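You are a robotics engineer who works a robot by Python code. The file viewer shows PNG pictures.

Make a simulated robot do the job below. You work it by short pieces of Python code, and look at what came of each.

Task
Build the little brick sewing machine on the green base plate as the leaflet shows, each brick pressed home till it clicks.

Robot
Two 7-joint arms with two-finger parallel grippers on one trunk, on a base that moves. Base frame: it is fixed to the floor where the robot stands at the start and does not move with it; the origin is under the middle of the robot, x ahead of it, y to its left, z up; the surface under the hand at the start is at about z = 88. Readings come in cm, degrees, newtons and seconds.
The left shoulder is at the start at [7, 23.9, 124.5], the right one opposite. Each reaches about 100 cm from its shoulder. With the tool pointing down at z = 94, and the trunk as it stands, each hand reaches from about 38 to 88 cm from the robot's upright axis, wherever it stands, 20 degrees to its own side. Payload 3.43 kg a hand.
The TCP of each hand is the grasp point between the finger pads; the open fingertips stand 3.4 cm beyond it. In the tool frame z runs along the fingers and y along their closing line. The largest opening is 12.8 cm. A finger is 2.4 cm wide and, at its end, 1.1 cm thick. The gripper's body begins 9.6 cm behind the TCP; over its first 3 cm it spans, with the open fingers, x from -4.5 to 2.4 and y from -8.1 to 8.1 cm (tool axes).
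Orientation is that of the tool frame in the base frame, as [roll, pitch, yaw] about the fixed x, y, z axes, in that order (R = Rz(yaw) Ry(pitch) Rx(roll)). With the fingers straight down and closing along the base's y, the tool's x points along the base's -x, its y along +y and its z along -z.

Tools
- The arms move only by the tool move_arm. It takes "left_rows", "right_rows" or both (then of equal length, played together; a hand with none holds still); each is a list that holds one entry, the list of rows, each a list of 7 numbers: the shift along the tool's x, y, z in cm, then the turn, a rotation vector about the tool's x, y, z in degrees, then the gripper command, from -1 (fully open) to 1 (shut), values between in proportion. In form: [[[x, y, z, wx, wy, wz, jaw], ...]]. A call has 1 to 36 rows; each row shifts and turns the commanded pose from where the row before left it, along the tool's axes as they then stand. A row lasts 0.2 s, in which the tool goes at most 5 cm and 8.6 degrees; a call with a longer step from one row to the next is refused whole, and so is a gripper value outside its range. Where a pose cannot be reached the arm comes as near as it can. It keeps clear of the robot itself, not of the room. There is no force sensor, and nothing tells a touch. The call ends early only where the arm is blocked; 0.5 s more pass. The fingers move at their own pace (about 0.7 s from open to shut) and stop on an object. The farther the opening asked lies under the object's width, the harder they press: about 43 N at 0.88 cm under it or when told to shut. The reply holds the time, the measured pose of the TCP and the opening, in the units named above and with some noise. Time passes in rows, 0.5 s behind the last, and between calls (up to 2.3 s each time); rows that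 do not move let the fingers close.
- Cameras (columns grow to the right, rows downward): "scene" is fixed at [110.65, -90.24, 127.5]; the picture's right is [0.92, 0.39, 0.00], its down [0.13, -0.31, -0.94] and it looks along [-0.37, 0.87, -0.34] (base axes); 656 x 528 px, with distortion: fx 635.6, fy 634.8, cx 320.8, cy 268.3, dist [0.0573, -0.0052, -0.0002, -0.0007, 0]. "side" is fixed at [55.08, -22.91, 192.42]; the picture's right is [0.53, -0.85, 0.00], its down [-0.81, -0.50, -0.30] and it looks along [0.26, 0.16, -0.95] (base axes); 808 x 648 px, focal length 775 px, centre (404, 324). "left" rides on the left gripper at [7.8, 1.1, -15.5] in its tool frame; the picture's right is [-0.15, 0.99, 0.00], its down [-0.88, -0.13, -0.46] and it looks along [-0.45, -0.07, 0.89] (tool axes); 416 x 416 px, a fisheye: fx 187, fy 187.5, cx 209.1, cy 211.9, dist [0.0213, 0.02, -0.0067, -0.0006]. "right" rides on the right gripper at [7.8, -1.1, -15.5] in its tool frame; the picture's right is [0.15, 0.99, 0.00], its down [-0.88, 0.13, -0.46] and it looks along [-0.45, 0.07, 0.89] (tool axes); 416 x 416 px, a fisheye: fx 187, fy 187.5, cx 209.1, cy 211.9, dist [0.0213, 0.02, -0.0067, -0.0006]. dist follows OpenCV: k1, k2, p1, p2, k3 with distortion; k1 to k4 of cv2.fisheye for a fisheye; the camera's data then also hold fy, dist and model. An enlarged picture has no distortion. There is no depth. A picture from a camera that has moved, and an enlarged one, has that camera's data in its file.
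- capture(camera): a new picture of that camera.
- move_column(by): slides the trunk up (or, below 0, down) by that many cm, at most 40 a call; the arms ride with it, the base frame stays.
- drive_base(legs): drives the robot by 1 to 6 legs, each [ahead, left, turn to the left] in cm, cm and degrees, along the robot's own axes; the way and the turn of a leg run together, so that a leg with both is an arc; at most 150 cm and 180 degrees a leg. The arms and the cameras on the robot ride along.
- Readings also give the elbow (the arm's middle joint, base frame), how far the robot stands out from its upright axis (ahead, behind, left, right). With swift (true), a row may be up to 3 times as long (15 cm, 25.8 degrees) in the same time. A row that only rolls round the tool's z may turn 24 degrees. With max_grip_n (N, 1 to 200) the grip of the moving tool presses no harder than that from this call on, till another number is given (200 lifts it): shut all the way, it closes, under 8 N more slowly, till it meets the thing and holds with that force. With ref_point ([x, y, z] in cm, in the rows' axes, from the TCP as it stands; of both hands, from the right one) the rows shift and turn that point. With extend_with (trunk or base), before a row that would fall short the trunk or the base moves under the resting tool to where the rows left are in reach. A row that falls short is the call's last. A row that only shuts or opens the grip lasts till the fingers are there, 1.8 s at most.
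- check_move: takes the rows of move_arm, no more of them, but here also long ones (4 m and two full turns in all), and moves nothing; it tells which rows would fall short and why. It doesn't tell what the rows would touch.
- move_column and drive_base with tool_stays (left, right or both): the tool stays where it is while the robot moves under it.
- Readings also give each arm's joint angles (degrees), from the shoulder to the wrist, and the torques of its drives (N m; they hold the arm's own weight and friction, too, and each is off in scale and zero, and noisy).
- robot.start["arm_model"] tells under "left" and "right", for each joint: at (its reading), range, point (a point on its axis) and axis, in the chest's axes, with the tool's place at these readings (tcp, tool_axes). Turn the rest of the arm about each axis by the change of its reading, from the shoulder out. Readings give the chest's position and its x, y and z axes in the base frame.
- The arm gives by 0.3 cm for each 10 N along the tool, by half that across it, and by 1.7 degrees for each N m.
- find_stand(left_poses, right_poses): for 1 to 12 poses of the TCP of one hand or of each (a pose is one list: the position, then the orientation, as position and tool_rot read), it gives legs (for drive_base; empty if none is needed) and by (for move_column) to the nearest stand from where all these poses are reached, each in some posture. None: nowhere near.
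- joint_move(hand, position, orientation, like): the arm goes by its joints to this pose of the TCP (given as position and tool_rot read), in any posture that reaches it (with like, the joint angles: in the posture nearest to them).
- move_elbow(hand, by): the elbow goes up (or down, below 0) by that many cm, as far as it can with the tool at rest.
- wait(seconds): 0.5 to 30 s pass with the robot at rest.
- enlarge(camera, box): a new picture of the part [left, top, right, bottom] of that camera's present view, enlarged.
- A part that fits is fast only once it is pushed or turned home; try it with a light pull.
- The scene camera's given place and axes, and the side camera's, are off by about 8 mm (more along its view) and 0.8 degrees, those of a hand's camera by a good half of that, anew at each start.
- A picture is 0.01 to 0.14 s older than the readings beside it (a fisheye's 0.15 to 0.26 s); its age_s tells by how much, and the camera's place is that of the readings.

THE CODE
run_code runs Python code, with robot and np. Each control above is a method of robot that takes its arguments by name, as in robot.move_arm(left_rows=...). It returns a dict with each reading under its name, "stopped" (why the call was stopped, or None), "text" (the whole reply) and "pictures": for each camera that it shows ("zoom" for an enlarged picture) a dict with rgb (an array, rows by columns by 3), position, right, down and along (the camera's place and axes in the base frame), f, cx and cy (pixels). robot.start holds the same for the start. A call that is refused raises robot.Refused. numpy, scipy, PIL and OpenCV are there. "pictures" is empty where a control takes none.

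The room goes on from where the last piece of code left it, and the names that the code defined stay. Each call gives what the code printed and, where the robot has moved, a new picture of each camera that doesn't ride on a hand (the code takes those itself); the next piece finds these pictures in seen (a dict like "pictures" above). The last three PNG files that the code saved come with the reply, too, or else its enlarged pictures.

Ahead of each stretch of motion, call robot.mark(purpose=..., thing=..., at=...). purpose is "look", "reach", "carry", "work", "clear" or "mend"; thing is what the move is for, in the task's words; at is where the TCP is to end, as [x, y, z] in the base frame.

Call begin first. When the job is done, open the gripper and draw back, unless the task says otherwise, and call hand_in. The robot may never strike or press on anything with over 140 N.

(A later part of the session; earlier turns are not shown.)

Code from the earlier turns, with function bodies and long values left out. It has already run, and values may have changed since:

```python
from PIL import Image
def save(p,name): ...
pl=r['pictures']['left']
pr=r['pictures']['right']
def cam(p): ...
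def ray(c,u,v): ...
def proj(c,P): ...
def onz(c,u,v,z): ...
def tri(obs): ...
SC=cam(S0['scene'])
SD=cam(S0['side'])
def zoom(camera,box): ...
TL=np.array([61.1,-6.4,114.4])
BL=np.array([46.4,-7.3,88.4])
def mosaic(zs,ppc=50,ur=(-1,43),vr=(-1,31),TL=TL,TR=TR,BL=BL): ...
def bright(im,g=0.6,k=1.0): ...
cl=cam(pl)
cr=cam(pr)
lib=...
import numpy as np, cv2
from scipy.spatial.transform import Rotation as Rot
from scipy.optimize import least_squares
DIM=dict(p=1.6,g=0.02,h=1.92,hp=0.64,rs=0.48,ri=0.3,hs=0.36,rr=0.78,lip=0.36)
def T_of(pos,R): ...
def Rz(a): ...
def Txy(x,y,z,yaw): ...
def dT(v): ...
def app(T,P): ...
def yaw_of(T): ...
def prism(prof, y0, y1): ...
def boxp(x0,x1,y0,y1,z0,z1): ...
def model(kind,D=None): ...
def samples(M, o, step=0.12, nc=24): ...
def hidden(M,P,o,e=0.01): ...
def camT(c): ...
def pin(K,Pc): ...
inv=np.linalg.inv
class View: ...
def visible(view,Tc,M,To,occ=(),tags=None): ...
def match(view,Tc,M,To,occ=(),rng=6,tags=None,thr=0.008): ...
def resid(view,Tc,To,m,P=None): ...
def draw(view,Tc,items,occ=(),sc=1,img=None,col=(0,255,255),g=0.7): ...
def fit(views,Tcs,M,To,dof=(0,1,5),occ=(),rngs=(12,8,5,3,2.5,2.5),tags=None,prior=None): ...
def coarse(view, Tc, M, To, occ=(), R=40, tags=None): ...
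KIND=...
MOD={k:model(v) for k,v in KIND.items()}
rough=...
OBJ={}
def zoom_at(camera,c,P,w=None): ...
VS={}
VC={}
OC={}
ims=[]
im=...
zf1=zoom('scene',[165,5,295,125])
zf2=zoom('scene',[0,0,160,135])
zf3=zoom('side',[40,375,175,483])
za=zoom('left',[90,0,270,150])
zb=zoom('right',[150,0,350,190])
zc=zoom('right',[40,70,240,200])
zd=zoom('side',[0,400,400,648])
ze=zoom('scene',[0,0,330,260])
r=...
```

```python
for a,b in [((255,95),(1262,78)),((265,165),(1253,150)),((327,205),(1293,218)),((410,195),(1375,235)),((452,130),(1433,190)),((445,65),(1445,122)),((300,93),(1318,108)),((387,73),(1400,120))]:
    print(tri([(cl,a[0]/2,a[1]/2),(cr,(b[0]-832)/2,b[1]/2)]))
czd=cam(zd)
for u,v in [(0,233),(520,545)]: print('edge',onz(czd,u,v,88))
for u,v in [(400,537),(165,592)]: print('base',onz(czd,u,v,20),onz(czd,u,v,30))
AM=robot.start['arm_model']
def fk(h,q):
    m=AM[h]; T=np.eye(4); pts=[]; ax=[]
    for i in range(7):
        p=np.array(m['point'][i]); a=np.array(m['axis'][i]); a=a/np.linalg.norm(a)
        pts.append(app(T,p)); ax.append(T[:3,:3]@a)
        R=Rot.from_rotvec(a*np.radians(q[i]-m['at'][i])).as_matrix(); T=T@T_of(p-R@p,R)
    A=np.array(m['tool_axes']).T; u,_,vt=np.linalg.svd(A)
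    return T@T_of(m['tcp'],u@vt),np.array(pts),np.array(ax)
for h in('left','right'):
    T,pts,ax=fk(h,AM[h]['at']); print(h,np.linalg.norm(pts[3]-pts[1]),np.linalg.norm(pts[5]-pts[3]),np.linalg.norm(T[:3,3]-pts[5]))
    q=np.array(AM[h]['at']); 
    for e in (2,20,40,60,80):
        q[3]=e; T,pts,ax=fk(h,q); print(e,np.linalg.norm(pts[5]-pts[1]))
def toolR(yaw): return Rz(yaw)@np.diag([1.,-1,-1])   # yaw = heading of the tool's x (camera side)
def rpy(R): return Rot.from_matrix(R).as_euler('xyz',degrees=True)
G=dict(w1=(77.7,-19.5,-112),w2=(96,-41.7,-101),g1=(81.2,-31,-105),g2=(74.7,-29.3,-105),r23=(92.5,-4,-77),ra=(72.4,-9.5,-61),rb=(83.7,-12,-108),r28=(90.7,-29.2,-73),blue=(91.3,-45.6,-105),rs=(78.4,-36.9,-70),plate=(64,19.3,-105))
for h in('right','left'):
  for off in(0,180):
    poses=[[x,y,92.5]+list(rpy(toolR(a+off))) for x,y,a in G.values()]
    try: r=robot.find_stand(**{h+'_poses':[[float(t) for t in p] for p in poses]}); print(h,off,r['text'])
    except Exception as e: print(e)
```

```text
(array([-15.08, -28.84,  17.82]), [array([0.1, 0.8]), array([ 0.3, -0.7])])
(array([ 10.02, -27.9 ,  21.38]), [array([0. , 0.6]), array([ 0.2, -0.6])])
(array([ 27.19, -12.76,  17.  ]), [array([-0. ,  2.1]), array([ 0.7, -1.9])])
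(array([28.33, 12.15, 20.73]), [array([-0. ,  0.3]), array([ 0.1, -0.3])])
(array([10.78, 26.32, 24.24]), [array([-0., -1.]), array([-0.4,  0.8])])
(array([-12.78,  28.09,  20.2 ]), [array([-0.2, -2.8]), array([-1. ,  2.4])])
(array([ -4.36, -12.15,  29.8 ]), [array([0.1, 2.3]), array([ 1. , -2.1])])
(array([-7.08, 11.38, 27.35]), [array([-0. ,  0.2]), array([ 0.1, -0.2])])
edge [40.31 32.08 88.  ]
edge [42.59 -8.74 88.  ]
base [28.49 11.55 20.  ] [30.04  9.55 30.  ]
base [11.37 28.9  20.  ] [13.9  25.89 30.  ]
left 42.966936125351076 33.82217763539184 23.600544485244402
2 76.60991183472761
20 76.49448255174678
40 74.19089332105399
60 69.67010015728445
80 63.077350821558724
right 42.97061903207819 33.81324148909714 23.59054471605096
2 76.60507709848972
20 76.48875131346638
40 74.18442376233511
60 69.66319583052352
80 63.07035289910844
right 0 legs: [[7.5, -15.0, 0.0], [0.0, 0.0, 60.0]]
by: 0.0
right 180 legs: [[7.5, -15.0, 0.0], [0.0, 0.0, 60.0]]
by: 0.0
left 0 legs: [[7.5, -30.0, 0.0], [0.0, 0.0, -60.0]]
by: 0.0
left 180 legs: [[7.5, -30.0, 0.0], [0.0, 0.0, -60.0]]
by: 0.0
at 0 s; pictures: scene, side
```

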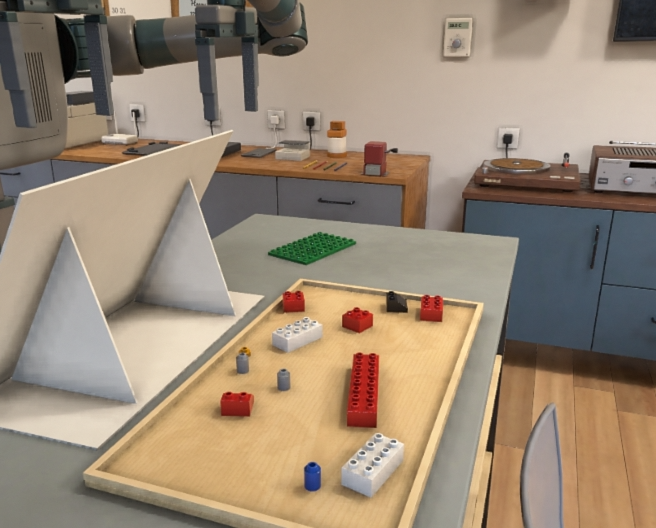

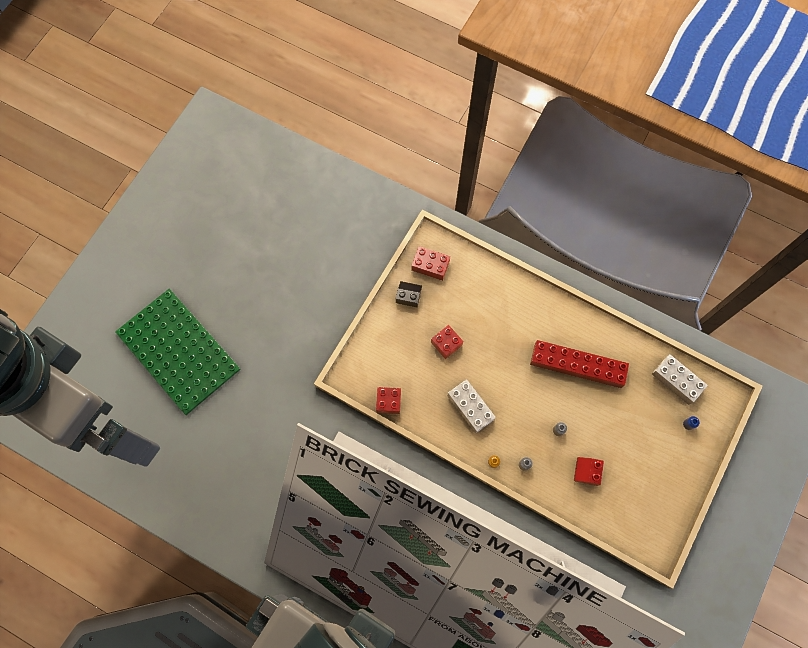

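```python
def chestT(bx,by,hd,up): 
    A=np.array(robot.start['chest axes']).T; u,_,vt=np.linalg.svd(A)
    return Txy(bx,by,up,hd)@T_of(robot.start['chest position'],u@vt)
def ik(h,Tch,Tw,q0,ez=None,it=60):
    q=np.array(q0,float); lim=np.array(AM[h]['range']); Tt=inv(Tch)@Tw
    for _ in range(it):
        T,pts,ax=fk(h,q); e=np.r_[Tt[:3,3]-T[:3,3],30*Rot.from_matrix(Tt[:3,:3]@T[:3,:3].T).as_rotvec()]
        J=np.vstack([np.cross(ax,T[:3,3]-pts).T,30*ax.T])
        if ez is not None:
            Je=np.cross(ax,pts[3]-pts)[:,2]*(np.arange(7)<3); J=np.vstack([J,0.1*Je]); e=np.r_[e,0.1*(ez-app(Tch,pts[3])[2])]
        dq=np.degrees(J.T@np.linalg.solve(J@J.T+0.3*np.eye(len(e)),e)); m=abs(dq).max(); dq*=min(1,15/max(m,1e-9))
        q=np.clip(q+dq,lim[:,0]+1,lim[:,1]-1)
        if m<0.02: break
    T,pts,ax=fk(h,q); return q,np.linalg.norm(e[:6]),app(Tch,pts)
_u,_v=np.meshgrid(np.linspace(0,1,43),np.linspace(0,0.5,16)); LEAF=(np.array([61.3,-6.2,114.8])+_u[...,None]*np.array([2.9,-42.4,0])+_v[...,None]*(BL-TL)).reshape(-1,3)
def segd(a,b,P=None):
    P=LEAF if P is None else P
    t=np.clip((P-a)@(b-a)/((b-a)@(b-a)),0,1); return np.linalg.norm(P-a-t[:,None]*(b-a),axis=1).min()
def clear(pts,Tw): return min(segd(pts[1],pts[3]),segd(pts[3],pts[4]),segd(pts[4],pts[5])),segd(pts[5],Tw[:3,3])
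for stand in [(8,-13,55,21),(8,-13,55,14)]:
  Tch=chestT(*stand); print('stand',stand)
  for ez in (135,148):
    print(' elbow z',ez)
    for k,(x,y,a) in G.items():
        Tw=T_of([x,y,92.5],toolR(a)); q,err,pts=ik('right',Tch,Tw,[60,60,-80,70,0,40,-60],ez+stand[3]-21)
        print('  ',k,np.round(q),round(err,2),np.round(pts[3]),np.round(clear(pts,Tw),1))
```

```text
stand (8, -13, 55, 21)
 elbow z 135
   w1 [-17.  78. -19. 100.  70. -58.   3.] 0.0 [ 66. -45. 135.] [13.8 15.5]
   w2 [ 14.  78. -58.  42. 118. -53. -74.] 0.0 [ 68. -41. 135.] [19.8 32.2]
   g1 [-49.  72.  16.  91.  75. -57. -25.] 0.0 [ 61. -50. 135.] [13.3 18.2]
   g2 [-56.  69.  21. 104.  67. -58. -13.] 0.0 [ 59. -52. 135.] [ 9.8 11.8]
   r23 [  65.   61. -102.   59.   97.  -55.  -50.] 0.0 [ 73. -24. 135.] [22.2 31.3]
   ra [ 35.  76. -74. 106.  65. -58. -28.] 0.0 [ 70. -37. 135.] [10.9 10.9]
   rb [ 37.  75. -71.  86.  78. -57.  -4.] 0.0 [ 70. -37. 135.] [18.9 22. ]
   r28 [ -7.  78. -25.  70.  89. -56. -70.] 0.0 [ 67. -43. 135.] [18.4 27.8]
   blue [-37.  75.   2.  55. 101. -55. -64.] 0.0 [ 63. -48. 135.] [16.9 27.3]
   rs [ 119.  115. -146.   94.   74.  -58.  -65.] 4.86 [ 56. -54. 135.] [12.5 16.2]
   plate [  75.   39. -114.   89.   77.  -57.   36.] 0.0 [ 71.  -8. 135.] [17.8 25.7]
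 elbow z 148
   w1 [ 127.   87. -146.  107.   77.  -42.   10.] 30.91 [ 69. -41. 146.] [27.9 17.3]
   w2 [ -65.  108.   -7.   52.  163.  -36. -100.] 20.48 [ 73. -34. 148.] [32.6 34.6]
   g1 [-65.  70.  63. 105.  84. -48. -25.] 39.79 [ 59. -53. 139.] [23.8 19. ]
   g2 [-65.  67.  61. 117.  73. -48. -12.] 39.03 [ 58. -54. 138.] [22.5 12.9]
   r23 [ 100.   50. -146.   68.  146.  -33.  -68.] 26.27 [ 74. -15. 148.] [31.9 31.1]
   ra [ 106.   66. -146.  110.   69.  -33.  -13.] 20.3 [ 74. -27. 148.] [16.3 11.5]
   rb [ 106.   67. -146.   91.  100.  -31.   -3.] 21.0 [ 74. -28. 148.] [25.7 22.7]
   r28 [  99.   83. -146.   74.  111.  -36.  -72.] 14.09 [ 70. -39. 144.] [26.4 28.8]
   blue [-65. 103. -12.  59. 163. -31. -96.] 16.01 [ 71. -37. 146.] [28.1 29.3]
   rs [-25.  98. -47.  93. 104. -17. -64.] 0.0 [ 69. -42. 148.] [14.9 15. ]
   plate [  97.   21. -146.   91.  104.  -25.   36.] 14.6 [ 66.   4. 148.] [29.1 28.4]
stand (8, -13, 55, 14)
 elbow z 135
   w1 [-36.  75.  13. 107.  70. -71.   1.] 0.0 [ 63. -48. 128.] [10.7 15.5]
   w2 [-26.  75.  11.  53.  89. -69. -65.] 0.0 [ 65. -46. 128.] [12.6 32.2]
   g1 [-56.  67.  36.  98.  74. -71. -26.] 0.0 [ 58. -53. 128.] [ 9.2 18.2]
   g2 [-61.  64.  38. 111.  68. -71. -16.] 0.0 [ 56. -55. 128.] [ 7.1 11.8]
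   r23 [ 56.  66. -75.  68.  84. -70. -46.] 0.0 [ 72. -28. 128.] [15.2 31.3]
   ra [ 11.  78. -38. 113.  67. -71. -31.] 0.0 [ 68. -41. 128.] [10.7 10.9]
   rb [ 16.  77. -38.  94.  75. -71.  -5.] 0.0 [ 69. -40. 128.] [13.9 22. ]
   r28 [ 144.  106. -146.   80.   80.  -72.  -68.] 13.86 [ 64. -48. 129.] [13.9 28.8]
   blue [-50.  70.  35.  64.  85. -70. -59.] 0.0 [ 60. -51. 128.] [11.3 27.3]
   rs [ 116.  120. -135.  101.   73.  -71.  -66.] 0.0 [ 53. -56. 128.] [ 7.3 15. ]
   plate [ 72.  44. -99.  96.  74. -71.  35.] 0.0 [ 72. -11. 128.] [14.4 25.7]
 elbow z 148
   w1 [-34.  98. -13. 107.  81. -43.   9.] 0.0 [ 70. -41. 141.] [15.3 15.5]
   w2 [ 105.   89. -146.   54.  126.  -51.  -71.] 9.21 [ 69. -43. 137.] [21.9 33.7]
   g1 [-65.  66.  70. 108.  85. -58. -26.] 34.36 [ 58. -54. 131.] [17.2 18.3]
   g2 [-65.  63.  68. 120.  77. -58. -15.] 33.66 [ 56. -56. 130.] [16.2 12.2]
   r23 [ 101.   56. -146.   70.  126.  -42.  -55.] 11.13 [ 74. -20. 141.] [25.4 31.4]
   ra [ 113.   75. -146.  115.   74.  -47.  -21.] 12.16 [ 72. -34. 141.] [14.  11.6]
   rb [ 112.   75. -146.   95.   93.  -45.   -1.] 11.39 [ 73. -34. 141.] [23.5 22.7]
   r28 [-16.  91. -25.  78. 101. -50. -68.] 0.08 [ 68. -43. 137.] [20.6 27.7]
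   blue [-27.  98. -45.  64. 150. -38. -79.] 0.0 [ 69. -42. 141.] [22.5 27.3]
   rs [  65.  106. -113.  101.   88.  -42.  -61.] 0.0 [ 61. -52. 141.] [13.3 15. ]
   plate [  98.   33. -142.   96.   93.  -42.   39.] 0.0 [ 70.  -3. 141.] [21.6 25.7]
at 0 s; pictures: none, as the robot has not moved
```

```python
r=robot.check_move(right_rows=[[[0,-20,0,0,0,0,-1],[-15,0,10,0,0,30,-1]]]); print({k:v for k,v in r.items() if k!='pictures'})
def elbow_pt(S,W,sw):
    d=np.linalg.norm(W-S); u=(W-S)/d; a=(42.97**2-33.81**2+d*d)/(2*d); rr=np.sqrt(max(42.97**2-a*a,0))
    out=np.cross(u,[0,0,1.]); out/=np.linalg.norm(out); upv=np.cross(out,u)
    return S+a*u+rr*(np.cos(np.radians(sw))*out+np.sin(np.radians(sw))*upv),d
G['yel']=(73,-25.6,-90); G['bs']=(87,-3.8,20)
res=[]
for hd in (25,30,35,40,45,50):
  for by in (-10,-14,-18,-22,-26):
    for up in (10,15,20):
        bx=9.5-0.055*(by+5); Tch=chestT(bx,by,hd,up); S=app(Tch,AM['right']['point'][1]); axs=-Tch[:3,1]
        dm=0;cm=99;sm=99
        for k,(x,y,a) in G.items():
            W=np.array([x,y,92.3+23.6]); E,d=elbow_pt(S,W,20); dm=max(dm,d); cm=min(cm,segd(E,W),segd(S,E)); sm=min(sm,np.degrees(np.arccos((E-S)@axs/42.97)))
        if dm<74.3: print(hd,by,up,'bx',round(bx,1),'reach',round(dm,1),'clear',round(cm,1),'sing',round(sm,1))
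```

```text
{'stopped': None, 'text': 'every row is in reach', 'every row is in reach': ''}
25 -10 10 bx 9.8 reach 73.4 clear 8.6 sing 21.8
30 -10 10 bx 9.8 reach 72.2 clear 8.7 sing 14.1
30 -10 15 bx 9.8 reach 73.7 clear 8.9 sing 17.0
30 -14 10 bx 10.0 reach 72.4 clear 9.2 sing 17.8
30 -14 15 bx 10.0 reach 73.9 clear 9.4 sing 20.3
30 -18 10 bx 10.2 reach 73.8 clear 9.6 sing 21.9
35 -10 10 bx 9.8 reach 71.3 clear 8.7 sing 6.9
35 -10 15 bx 9.8 reach 72.7 clear 8.9 sing 10.9
35 -14 10 bx 10.0 reach 70.6 clear 9.2 sing 10.2
35 -14 15 bx 10.0 reach 72.0 clear 9.4 sing 13.6
35 -14 20 bx 10.0 reach 73.8 clear 9.5 sing 17.7
35 -18 10 bx 10.2 reach 71.9 clear 9.7 sing 14.2
35 -18 15 bx 10.2 reach 73.4 clear 9.8 sing 17.0
35 -22 10 bx 10.4 reach 73.5 clear 10.0 sing 18.5
40 -10 10 bx 9.8 reach 70.5 clear 8.6 sing 4.4
40 -10 15 bx 9.8 reach 72.0 clear 8.9 sing 8.6
40 -10 20 bx 9.8 reach 73.8 clear 9.1 sing 13.3
40 -14 10 bx 10.0 reach 69.4 clear 9.2 sing 4.1
40 -14 15 bx 10.0 reach 70.9 clear 9.4 sing 8.9
40 -14 20 bx 10.0 reach 72.7 clear 9.5 sing 13.8
40 -18 10 bx 10.2 reach 70.1 clear 9.7 sing 6.9
40 -18 15 bx 10.2 reach 71.6 clear 9.8 sing 10.9
40 -18 20 bx 10.2 reach 73.4 clear 9.9 sing 15.5
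40 -22 10 bx 10.4 reach 71.6 clear 10.1 sing 10.9
40 -22 15 bx 10.4 reach 73.0 clear 10.2 sing 14.1
40 -26 10 bx 10.7 reach 73.3 clear 10.3 sing 15.5
45 -10 10 bx 9.8 reach 69.9 clear 8.5 sing 4.2
45 -10 15 bx 9.8 reach 71.4 clear 8.7 sing 8.6
45 -10 20 bx 9.8 reach 73.2 clear 9.0 sing 13.3
45 -14 10 bx 10.0 reach 68.7 clear 9.1 sing 3.9
45 -14 15 bx 10.0 reach 70.2 clear 9.3 sing 8.8
45 -14 20 bx 10.0 reach 72.1 clear 9.5 sing 13.7
45 -18 10 bx 10.2 reach 68.4 clear 9.7 sing 4.3
45 -18 15 bx 10.2 reach 69.9 clear 9.8 sing 8.6
45 -18 20 bx 10.2 reach 71.8 clear 9.9 sing 13.3
45 -22 10 bx 10.4 reach 69.8 clear 10.1 sing 4.4
45 -22 15 bx 10.4 reach 71.3 clear 10.2 sing 9.1
45 -22 20 bx 10.4 reach 73.1 clear 10.2 sing 14.0
45 -26 10 bx 10.7 reach 71.4 clear 10.3 sing 8.0
45 -26 15 bx 10.7 reach 72.9 clear 10.4 sing 11.7
50 -10 10 bx 9.8 reach 69.7 clear 8.3 sing 3.9
50 -10 15 bx 9.8 reach 71.2 clear 8.6 sing 8.8
50 -10 20 bx 9.8 reach 73.0 clear 8.8 sing 13.7
50 -14 10 bx 10.0 reach 68.3 clear 8.9 sing 6.2
50 -14 15 bx 10.0 reach 69.8 clear 9.2 sing 9.6
50 -14 20 bx 10.0 reach 71.7 clear 9.3 sing 13.7
50 -18 10 bx 10.2 reach 67.2 clear 9.6 sing 4.0
50 -18 15 bx 10.2 reach 68.7 clear 9.7 sing 8.5
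50 -18 20 bx 10.2 reach 70.6 clear 9.8 sing 13.3
50 -22 10 bx 10.4 reach 68.2 clear 10.1 sing 4.5
50 -22 15 bx 10.4 reach 69.7 clear 10.1 sing 9.4
50 -22 20 bx 10.4 reach 71.6 clear 10.2 sing 13.9
50 -26 10 bx 10.7 reach 69.7 clear 10.3 sing 3.9
50 -26 15 bx 10.7 reach 71.2 clear 10.4 sing 8.6
50 -26 20 bx 10.7 reach 73.0 clear 10.4 sing 13.5
at 0 s; pictures: scene, side
```

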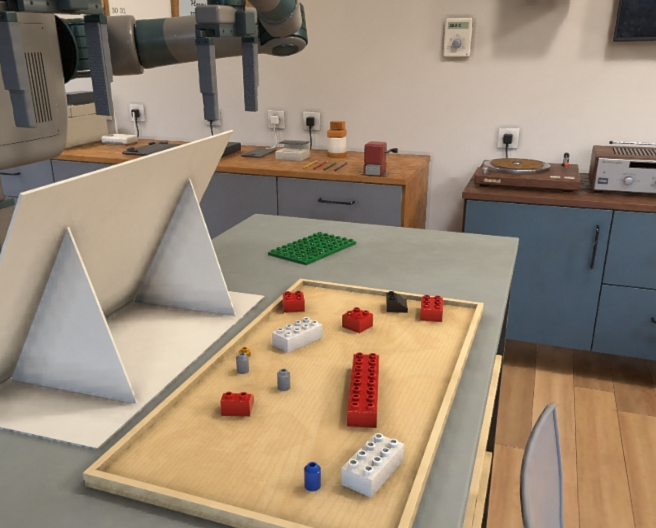

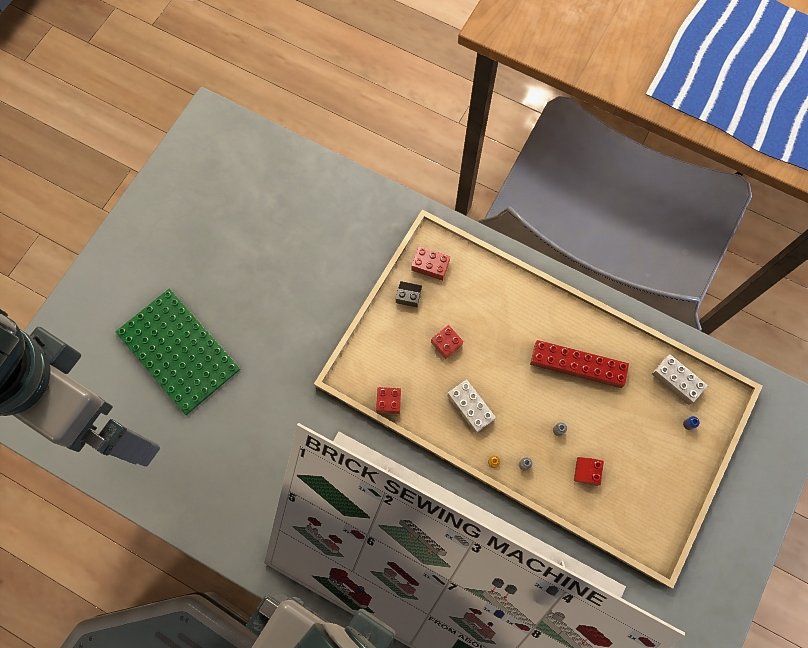

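```python
ba=r'''
PAR={}; PRI={}; OBS=[]
DK=['g','h','hp','rs','ri','hs','rr','lip']
def addpar(n,v,s,mean=None):
    PAR[n]=np.array(v,float); PRI[n]=(np.array(v if mean is None else mean,float),np.array(s,float)*np.ones(len(v)))
def camnom(h):
    sg=1 if h=='left' else -1
    rt=np.array([-0.1456*sg,0.9893,0]); al=np.array([-0.45,-0.0662*sg,0.8906]); rt/=np.linalg.norm(rt); al-=rt*(al@rt); al/=np.linalg.norm(al)
    return T_of([7.75,1.14*sg,-15.55],np.c_[rt,np.cross(al,rt),al])
def toolT(ep,P=None):
    P=P or PAR
    return EP[ep]@dT(P['n_'+ep])
def camTc(v,P=None):
    P=P or PAR
    if v.name in('side','scene'): return v.T0@dT(P['c_'+v.name])
    return toolT(v.ep,P)@CN[v.name]@dT(P['c_'+v.name])
def objT(o,P=None):
    P=P or PAR
    if o[0]=='tray': x=P['o_'+o[1]]; return Txy(x[0],x[1],P['ztray'][0],x[2])
    if o[0]=='plate':
        x=P['p_'+o[1]]; T=Txy(x[0],x[1],P['ztab'][0],x[2]); return T if len(o)==2 else T@slotT(o[2])
    if o[0]=='held': return toolT(o[2],P)@GN[o[1]]@dT(P['g_'+o[1]])
    if o[0]=='tool': return toolT(o[1],P)@o[2]
def deps(ob):
    v=ob['v']; o=ob['o']; d=['c_'+v.name]
    if v.name not in('side','scene'): d.append('n_'+v.ep)
    if o[0]=='tray': d+=['o_'+o[1],'ztray']
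    if o[0]=='plate': d+=['p_'+o[1],'ztab']
    if o[0]=='held': d+=['g_'+o[1],'n_'+o[2]]
    if o[0]=='tool': d+=['n_'+o[1]]
    if 'dP' in ob: d.append('dim')
    return list(dict.fromkeys(d))
def rematch(ob,rng=2.5,T=None,Tc=None,dims=False):
    v=ob['v']; Tc=camTc(v) if Tc is None else Tc; T=objT(ob['o']) if T is None else T
    occ=[(MOD[k] if isinstance(k,str) else k,objT(o)) for k,o in ob.get('occ',[])]
    m=match(v,Tc,MOD[ob['k']],T,occ,rng,ob.get('tags')); ob['m']=m; ob.pop('dP',None)
    if dims:
        o=app(inv(T),Tc[:3,3]); P0=samples(MOD[ob['k']],o)[0][m['idx']]; dP=[]
        for k in DK:
            D=dict(DIM); D[k]+=1e-4; dP.append((samples(model(KIND[ob['k']],D),o)[0][m['idx']]-P0)/1e-4)
        ob['dP']=np.array(dP); ob['d0']=np.array([DIM[k] for k in DK])
def obres(ob,P):
    m=ob['m']; X=m['P']
    if 'dP' in ob: X=X+np.tensordot(P['dim']-ob['d0'],ob['dP'],1)
    return resid(ob['v'],camTc(ob['v'],P),objT(ob['o'],P),m,X)
COV={}
def solve(obs=None,free=None,its=4):
    obs=OBS if obs is None else obs
    names=[n for n in PAR if (free is None or n in free) and any(n in deps(ob) for ob in obs)]; off={}; N=0
    for n in names: off[n]=N; N+=len(PAR[n])
    for it in range(its):
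        H=np.zeros((N,N)); b=np.zeros(N)
        for n in names:
            i=off[n]+np.arange(len(PAR[n])); H[i,i]+=1/PRI[n][1]**2; b[i]-=(PAR[n]-PRI[n][0])/PRI[n][1]**2
        for ob in obs:
            r=obres(ob,PAR); J=[]; I=[]
            if len(r)==0: continue
            for n in deps(ob):
                if n not in off: continue
                for i in range(len(PAR[n])):
                    old=PAR[n][i]; PAR[n][i]=old+1e-4; J.append((obres(ob,PAR)-r)/1e-4); PAR[n][i]=old; I.append(off[n]+i)
            if not I: continue
            J=np.array(J).T; s=max(0.7,1.5*np.median(abs(r))); w=1/(1+(r/s)**2)*min(1,ob.get('neff',25)/len(r))/0.5**2
            H[np.ix_(I,I)]+=J.T@(J*w[:,None]); b[I]-=J.T@(w*r)
        dx=np.linalg.solve(H,b)
        for n in names: PAR[n]=PAR[n]+dx[off[n]:off[n]+len(PAR[n])]
    C=np.sqrt(np.diag(inv(H)))
    for n in names: COV[n]=C[off[n]:off[n]+len(PAR[n])]
def mad(ob): return round(float(np.median(abs(obres(ob,PAR)))),2) if len(ob['m']['P']) else -1
'''
open('ba.py','w').write(ba); exec(ba)
EP={}; GN={}
def readT(r,h): return T_of(r[h+'_position'],Rot.from_euler('xyz',r[h+'_tool_rot'],degrees=True).as_matrix())
for h,p in(('left',pl),('right',pr)): print(h,np.round(inv(readT(robot.start,h))@camT(p),4).tolist(), np.round(camnom(h),4).tolist())
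CN={h:camnom(h) for h in('left','right')}
def newep(ep,h,p):
    EP[ep]=camT(p)@inv(CN[h]); addpar('n_'+ep,np.zeros(6),[0.03]*3+[0.07]*3)
for c in('side','scene'): addpar('c_'+c,np.zeros(6),[0.5,0.5,0.9,0.5,0.5,0.5])
for c in('left','right'): addpar('c_'+c,np.zeros(6),[0.3,0.3,0.4,0.3,0.3,0.3])
addpar('ztray',[88.5],2); addpar('ztab',[88.0],2); addpar('dim',[DIM[k] for k in DK],0.2)
newep('L0','left',pl); newep('R0','right',pr)
for k in OBJ:
    x=[OBJ[k][0,3],OBJ[k][1,3],yaw_of(OBJ[k])]
    if k=='plate': addpar('p_0',x,[5,5,10]); o=('plate','0')
    else: addpar('o_'+k,x,[5,5,10 if KIND[k][0]!='round' else 0.001]); o=('tray',k)
    for v,T in((VS[k],OBJ[k]),(VC[k],OC[k])):
        ob=dict(v=v,k=k,o=o,neff=100 if k=='plate' else 25); rematch(ob,3,T=T,Tc=v.T0,dims=True); OBS.append(ob)
        if k=='yel' and v.name=='scene': ob['occ']=[('g2',('tray','g2'))]
solve(its=8)
DIM['lip']=0.6; PAR['dim'][7]=0.6
for it in range(4):
    for k,x in zip(DK,PAR['dim']): DIM[k]=x
    MOD.update({k:model(v) for k,v in KIND.items()})
    for ob in OBS: rematch(ob,3 if it<2 else 2.2,dims=True)
    solve(); print(np.round(PAR['dim']*1000))
for n in PAR: print(n,PAR[n],COV.get(n))
print([(ob['k'],mad(ob)) for ob in OBS])
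```

```text
left [[-0.1458, -0.8806, -0.451, 7.7872], [0.9893, -0.1302, -0.0656, 0.9828], [-0.0009, -0.4557, 0.8901, -15.5682], [0.0, 0.0, 0.0, 1.0]] [[-0.1456, -0.8811, -0.45, 7.75], [0.9893, -0.1297, -0.0662, 1.14], [0.0, -0.4548, 0.8906, -15.55], [0.0, 0.0, 0.0, 1.0]]
right [[0.1475, -0.8806, -0.4503, 7.7478], [0.9891, 0.1314, 0.067, -1.2435], [0.0001, -0.4553, 0.8904, -15.58], [0.0, 0.0, 0.0, 1.0]] [[0.1456, -0.8811, -0.45, 7.75], [0.9893, 0.1297, 0.0662, -1.14], [0.0, -0.4548, 0.8906, -15.55], [0.0, 0.0, 0.0, 1.0]]
[  30. 1894.  614.  462.  292.  417.  766.  656.]
[  30. 1891.  611.  461.  292.  420.  767.  657.]
[  29. 1889.  608.  461.  292.  422.  768.  655.]
[  29. 1888.  607.  461.  292.  423.  768.  655.]
c_side [ 0.09  0.18  0.6  -0.16  0.06  0.02] [0.41 0.39 0.45 0.05 0.09 0.27]
c_scene [ 0.15 -0.29  0.1  -0.5   0.12  0.32] [0.41 0.41 0.45 0.01 0.26 0.1 ]
c_left [0. 0. 0. 0. 0. 0.] None
c_right [0. 0. 0. 0. 0. 0.] None
ztray [88.35] [0.43]
ztab [87.55] [0.43]
dim [0.03 1.89 0.61 0.46 0.29 0.42 0.77 0.65] [0.   0.   0.01 0.   0.   0.   0.   0.02]
n_L0 [0. 0. 0. 0. 0. 0.] None
n_R0 [0. 0. 0. 0. 0. 0.] None
o_w1 [  77.62  -19.7  -112.37] [0.41 0.41 0.29]
o_w2 [  95.72  -41.82 -101.06] [0.37 0.42 0.29]
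o_g1 [ 81.19 -31.31  -0.  ] [0.38 0.41 0.  ]
o_g2 [ 74.76 -29.66  -0.  ] [0.39 0.41 0.  ]
o_r23 [ 92.37  -4.4  -77.29] [0.45 0.41 0.3 ]
o_ra [ 72.43  -9.9  -61.32] [0.43 0.41 0.32]
o_rb [  83.62  -12.34 -108.33] [0.42 0.41 0.32]
o_r28 [ 90.47 -29.26 -73.14] [0.39 0.41 0.28]
o_blue [ 91.16 -45.79  -0.  ] [0.36 0.41 0.  ]
o_rs [ 78.34 -37.12 109.84] [0.37 0.41 0.31]
o_bs [86.96 -4.09 19.48] [0.45 0.41 0.32]
o_yel [ 72.98 -26.03   0.  ] [0.39 0.41 0.  ]
p_0 [  63.15   19.   -105.43] [0.52 0.42 0.28]
[('w1', 0.22), ('w1', 0.31), ('w2', 0.2), ('w2', 0.21), ('g1', 0.26), ('g1', 0.35), ('g2', 0.38), ('g2', 0.36), ('r23', 0.42), ('r23', 0.32), ('ra', 0.4), ('ra', 0.31), ('rb', 0.35), ('rb', 0.32), ('r28', 0.24), ('r28', 0.31), ('blue', 0.3), ('blue', 0.34), ('rs', 0.28), ('rs', 0.28), ('bs', 0.34), ('bs', 0.31), ('yel', 0.33), ('yel', 0.48), ('plate', 0.24), ('plate', 0.39)]
at 0 s; pictures: none, as the robot has not moved
```

```python
for k,x in zip(DK,PAR['dim']): DIM[k]=x
MOD.update({k:model(v) for k,v in KIND.items()})
for ob in OBS: rematch(ob,2.2)
def fishcam(h,ep):
    T=toolT(ep)@CN[h]@dT(PAR['c_'+h]); c=dict(cr); c.update(position=T[:3,3],right=T[:3,0],down=T[:3,1],along=T[:3,2]); return c
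def hview(h,ep,P,w=60):
    z=zoom_at(h,fishcam(h,ep),P,w); v=View(z,h); v.ep=ep; return v
def addobs(v,k,o,R=30,occ=(),dof=(0,1,2,5),neff=25,tags=None,add=True,rngs=(6,4,3,2.5)):
    Tc=camTc(v); oc=[(MOD[a] if isinstance(a,str) else a,objT(b)) for a,b in occ]; T=objT(o)
    if R: T,s=coarse(v,Tc,MOD[k],T,R=R,occ=oc,tags=tags)
    if KIND[k][0]=='round': dof=[d for d in dof if d!=5]
    T,info=fit([v],[Tc],MOD[k],T,dof=dof,occ=oc,rngs=rngs,tags=tags,prior=[0.5 if d<3 else 2 for d in dof])
    ob=dict(v=v,k=k,o=o,occ=list(occ),neff=neff,tags=tags); rematch(ob,2.2,T=T); ob['T']=T
    if add: OBS.append(ob)
    return ob
ims=[]
for h,ep,k,o in [('left','L0','plate',('plate','0')),('right','R0','plate',('plate','0')),('left','L0','ra',('tray','ra')),('left','L0','rb',('tray','rb'))]:
    v=hview(h,ep,objT(o)[:3,3],66 if h=='left' and k=='plate' else 50); ob=addobs(v,k,o,R=12 if k=='plate' else 25,neff=60 if k=='plate' else 20)
    print(h,k,v.K,ob['T'][:3,3]-objT(o)[:3,3]); ims.append(draw(v,camTc(v),[(MOD[k],ob['T'])],sc=2))
Image.fromarray(np.vstack([np.hstack(ims[:2]),np.hstack(ims[2:])])).save('a.png')
def vcam(v):
    T=camTc(v); return dict(position=T[:3,3],right=T[:3,0],down=T[:3,1],along=T[:3,2],f=v.K[0],cx=v.K[1],cy=v.K[2])
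tv=[View(zoom_at('side',SD,P),'side') for P in([70.5,-3,89],[96,-1,89],[72.5,-50,89])]+[View(zoom_at('scene',SC,P),'scene') for P in([70.5,-3,89],[96,-1,89],[72.5,-50,89])]
Image.fromarray(np.hstack([v.rgb for v in tv[:3]])).save('b.png'); Image.fromarray(np.hstack([v.rgb for v in tv[3:]])).save('c.png')
```

```text
left plate [1102.6  -17.6  301.9] [-0.44  0.09  0.37]
right plate [1034.6 -537.3  110.9] [-0.08 -0.72  1.24]
left ra [1349.5  664.    -5.7] [-0.13 -0.01  0.38]
left rb [1301.4  628.1 -212.2] [-0.08  0.04  0.35]
at 0 s; pictures: a.png, c.png
```

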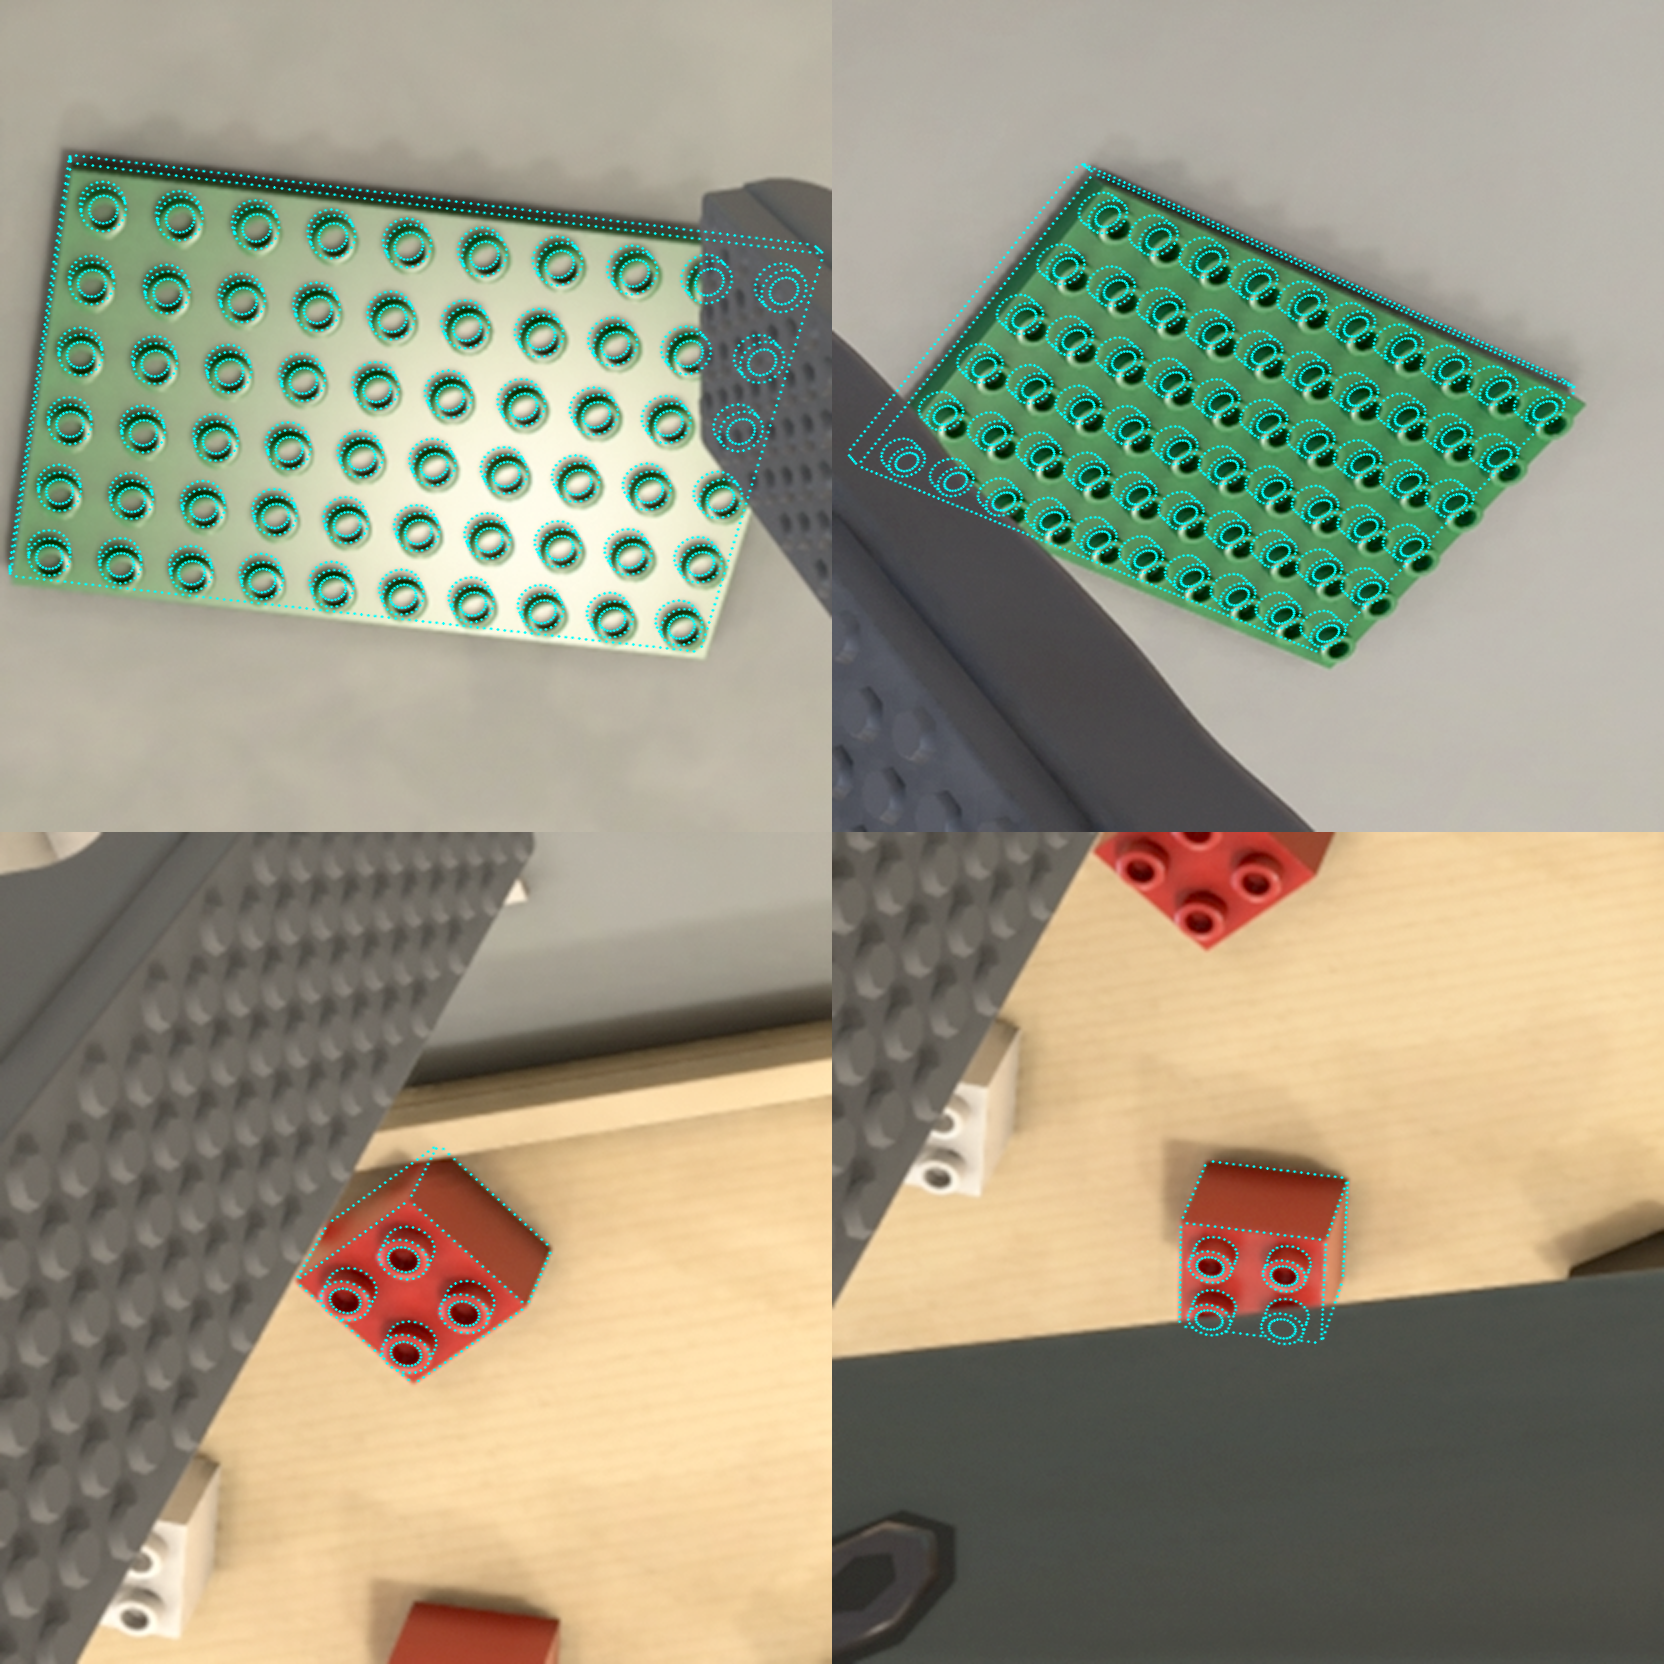

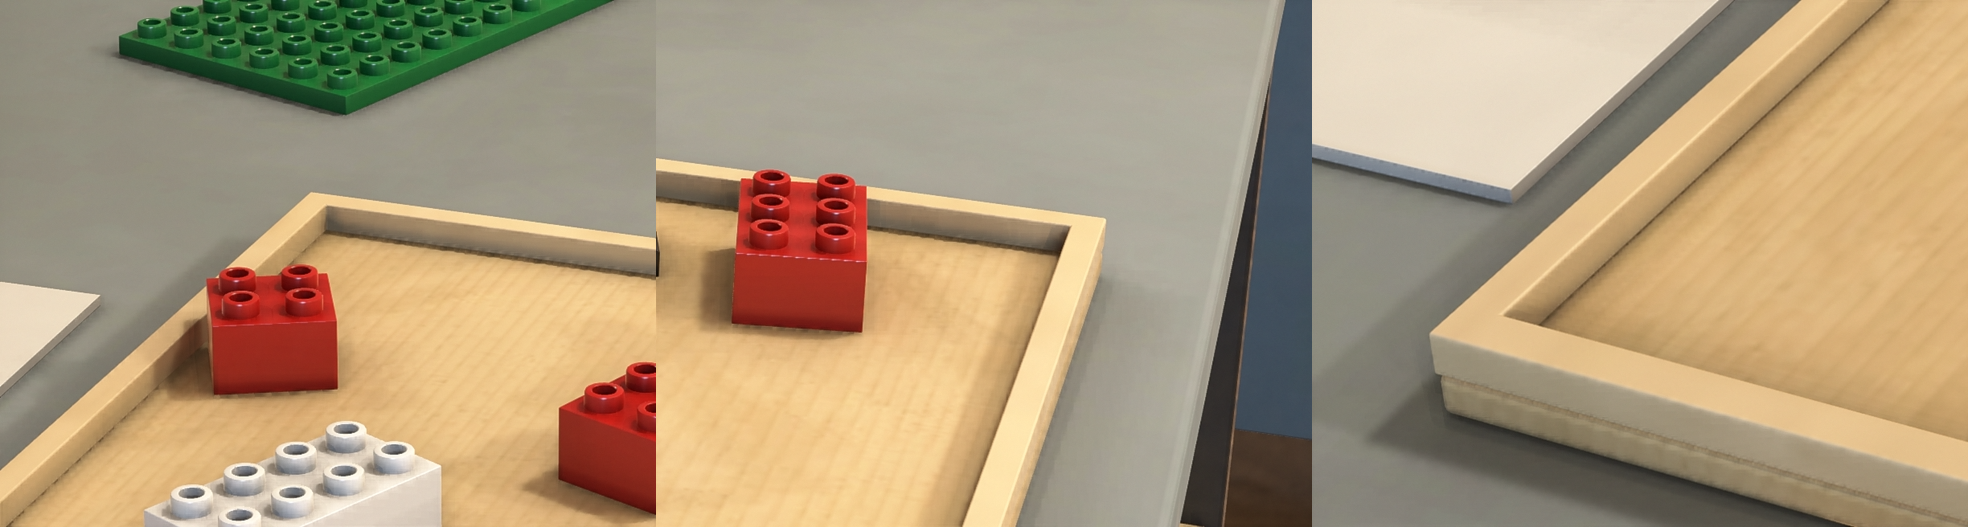

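```python
def coarse3(v,Tc,M,T,R,occ=(),tags=None,dzs=(0,)):
    best=None
    for dz in dzs:
        T1=T.copy(); w=T[:3,3]-Tc[:3,3]; T1[:3,3]+=w*dz/w[2]
        T2,s=coarse(v,Tc,M,T1,R=R,occ=occ,tags=tags)
        if best is None or s>best[1]: best=(T2,s)
    return best
def addobs(v,k,o,R=30,occ=(),dof=(0,1,2,5),neff=25,tags=None,add=True,rngs=(5,4,3,2.5),dzs=(0,)):
    Tc=camTc(v); oc=[(MOD[a] if isinstance(a,str) else a,objT(b)) for a,b in occ]; T=objT(o)
    if R: T,s=coarse3(v,Tc,MOD[k],T,R,oc,tags,dzs)
    if KIND[k][0]=='round': dof=[d for d in dof if d!=5]
    T,info=fit([v],[Tc],MOD[k],T,dof=dof,occ=oc,rngs=rngs,tags=tags,prior=[0.5 if d<3 else 2 for d in dof])
    ob=dict(v=v,k=k,o=o,occ=list(occ),neff=neff,tags=tags); rematch(ob,2.2,T=T); ob['T']=T; ob['mad']=round(info['mad'],2)
    if add: OBS.append(ob)
    return ob
old=OBS[-4:]; del OBS[-4:-2]; ims=[]
for ob in old[:2]:
    ob=addobs(ob['v'],'plate',('plate','0'),R=22,neff=60,dzs=(-1,-0.5,0,0.5,1),dof=range(6)); v=ob['v']
    print(ob['T'][:3,3]-objT(ob['o'])[:3,3],ob['mad']); ims.append(draw(v,camTc(v),[(MOD['plate'],ob['T'])],sc=2))
Image.fromarray(np.hstack(ims)).save('a.png')
solve()
for ob in OBS: rematch(ob,2.2)
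solve()
for n in PAR:
    if n[0]!='o': print(n,PAR[n],COV.get(n))
print([mad(ob) for ob in OBS])
zt=PAR['ztray'][0]
RIM=[onz(vcam(tv[3]),326,207,zt+0.8),onz(vcam(tv[4]),1073-656,225,zt+0.8),onz(vcam(tv[5]),1503-1312,315,zt+0.8)]
print(RIM, onz(vcam(tv[3]),326,233,zt))
ims=[]
for v,P in zip(tv[:3],RIM):
    im=v.rgb.copy(); u=proj(vcam(v),P); cv2.circle(im,tuple(int(t) for t in u),3,(0,0,255),1); ims.append(cv2.getRectSubPix(im,(200,200),tuple(float(t) for t in u)))
def fingers(gap): 
    return dict(polys=[boxp(-1.2,1.2,gap/2,gap/2+1.1,-9,3.4),boxp(-1.2,1.2,-gap/2-1.1,-gap/2,-9,3.4)],cyls=[],e=-0.05)
vf=[View(zf1,'scene'),View(zf2,'scene')]
fi=[draw(v,camTc(v),[(dict(fingers(12.79),e=0.01),toolT(ep))],sc=1.5) for v,ep in zip(vf,('L0','R0'))]
fi=[draw(v,camTc(v),[({k:x for k,x in fingers(12.79).items()},toolT(ep))],sc=1.5) for v,ep in zip(vf,('L0','R0'))]
Image.fromarray(np.hstack(fi)).save('b.png'); Image.fromarray(np.hstack(ims)).resize((1200,400)).save('c.png')
```

```text
[-0.45  0.08  0.77] 0.39
[ 0.26 -0.34  1.36] 0.34
c_side [ 0.28  0.16 -0.08 -0.17  0.01 -0.13] [0.21 0.2  0.24 0.05 0.06 0.15]
c_scene [ 0.2  -0.86 -0.25 -0.5  -0.02  0.26] [0.31 0.24 0.21 0.01 0.15 0.05]
c_left [-0.15  0.01  0.16 -0.23 -0.16  0.02] [0.2  0.21 0.24 0.1  0.12 0.15]
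c_right [ 0.2  -0.12  0.35  0.58 -0.03  0.  ] [0.2  0.2  0.26 0.14 0.14 0.16]
ztray [89.] [0.24]
ztab [88.2] [0.24]
dim [0.03 1.89 0.61 0.46 0.29 0.42 0.77 0.65] [0.   0.   0.01 0.   0.   0.   0.   0.02]
n_L0 [-0.   -0.    0.    0.01 -0.01  0.  ] [0.03 0.03 0.03 0.07 0.07 0.07]
n_R0 [0.   0.   0.   0.01 0.03 0.  ] [0.03 0.03 0.03 0.07 0.07 0.07]
p_0 [  62.95   18.77 -105.28] [0.23 0.19 0.16]
[0.22, 0.3, 0.2, 0.21, 0.25, 0.29, 0.38, 0.35, 0.41, 0.32, 0.38, 0.31, 0.36, 0.32, 0.24, 0.31, 0.28, 0.35, 0.27, 0.27, 0.33, 0.31, 0.34, 0.48, 0.24, 0.39, 0.35, 0.33, 0.39, 0.34]
[array([69.83, -1.22, 89.8 ]), array([98.18,  0.13, 89.8 ]), array([ 71.82, -52.4 ,  89.8 ])] [69.8  -1.19 89.  ]
at 0 s; pictures: a.png, b.png, c.png
```

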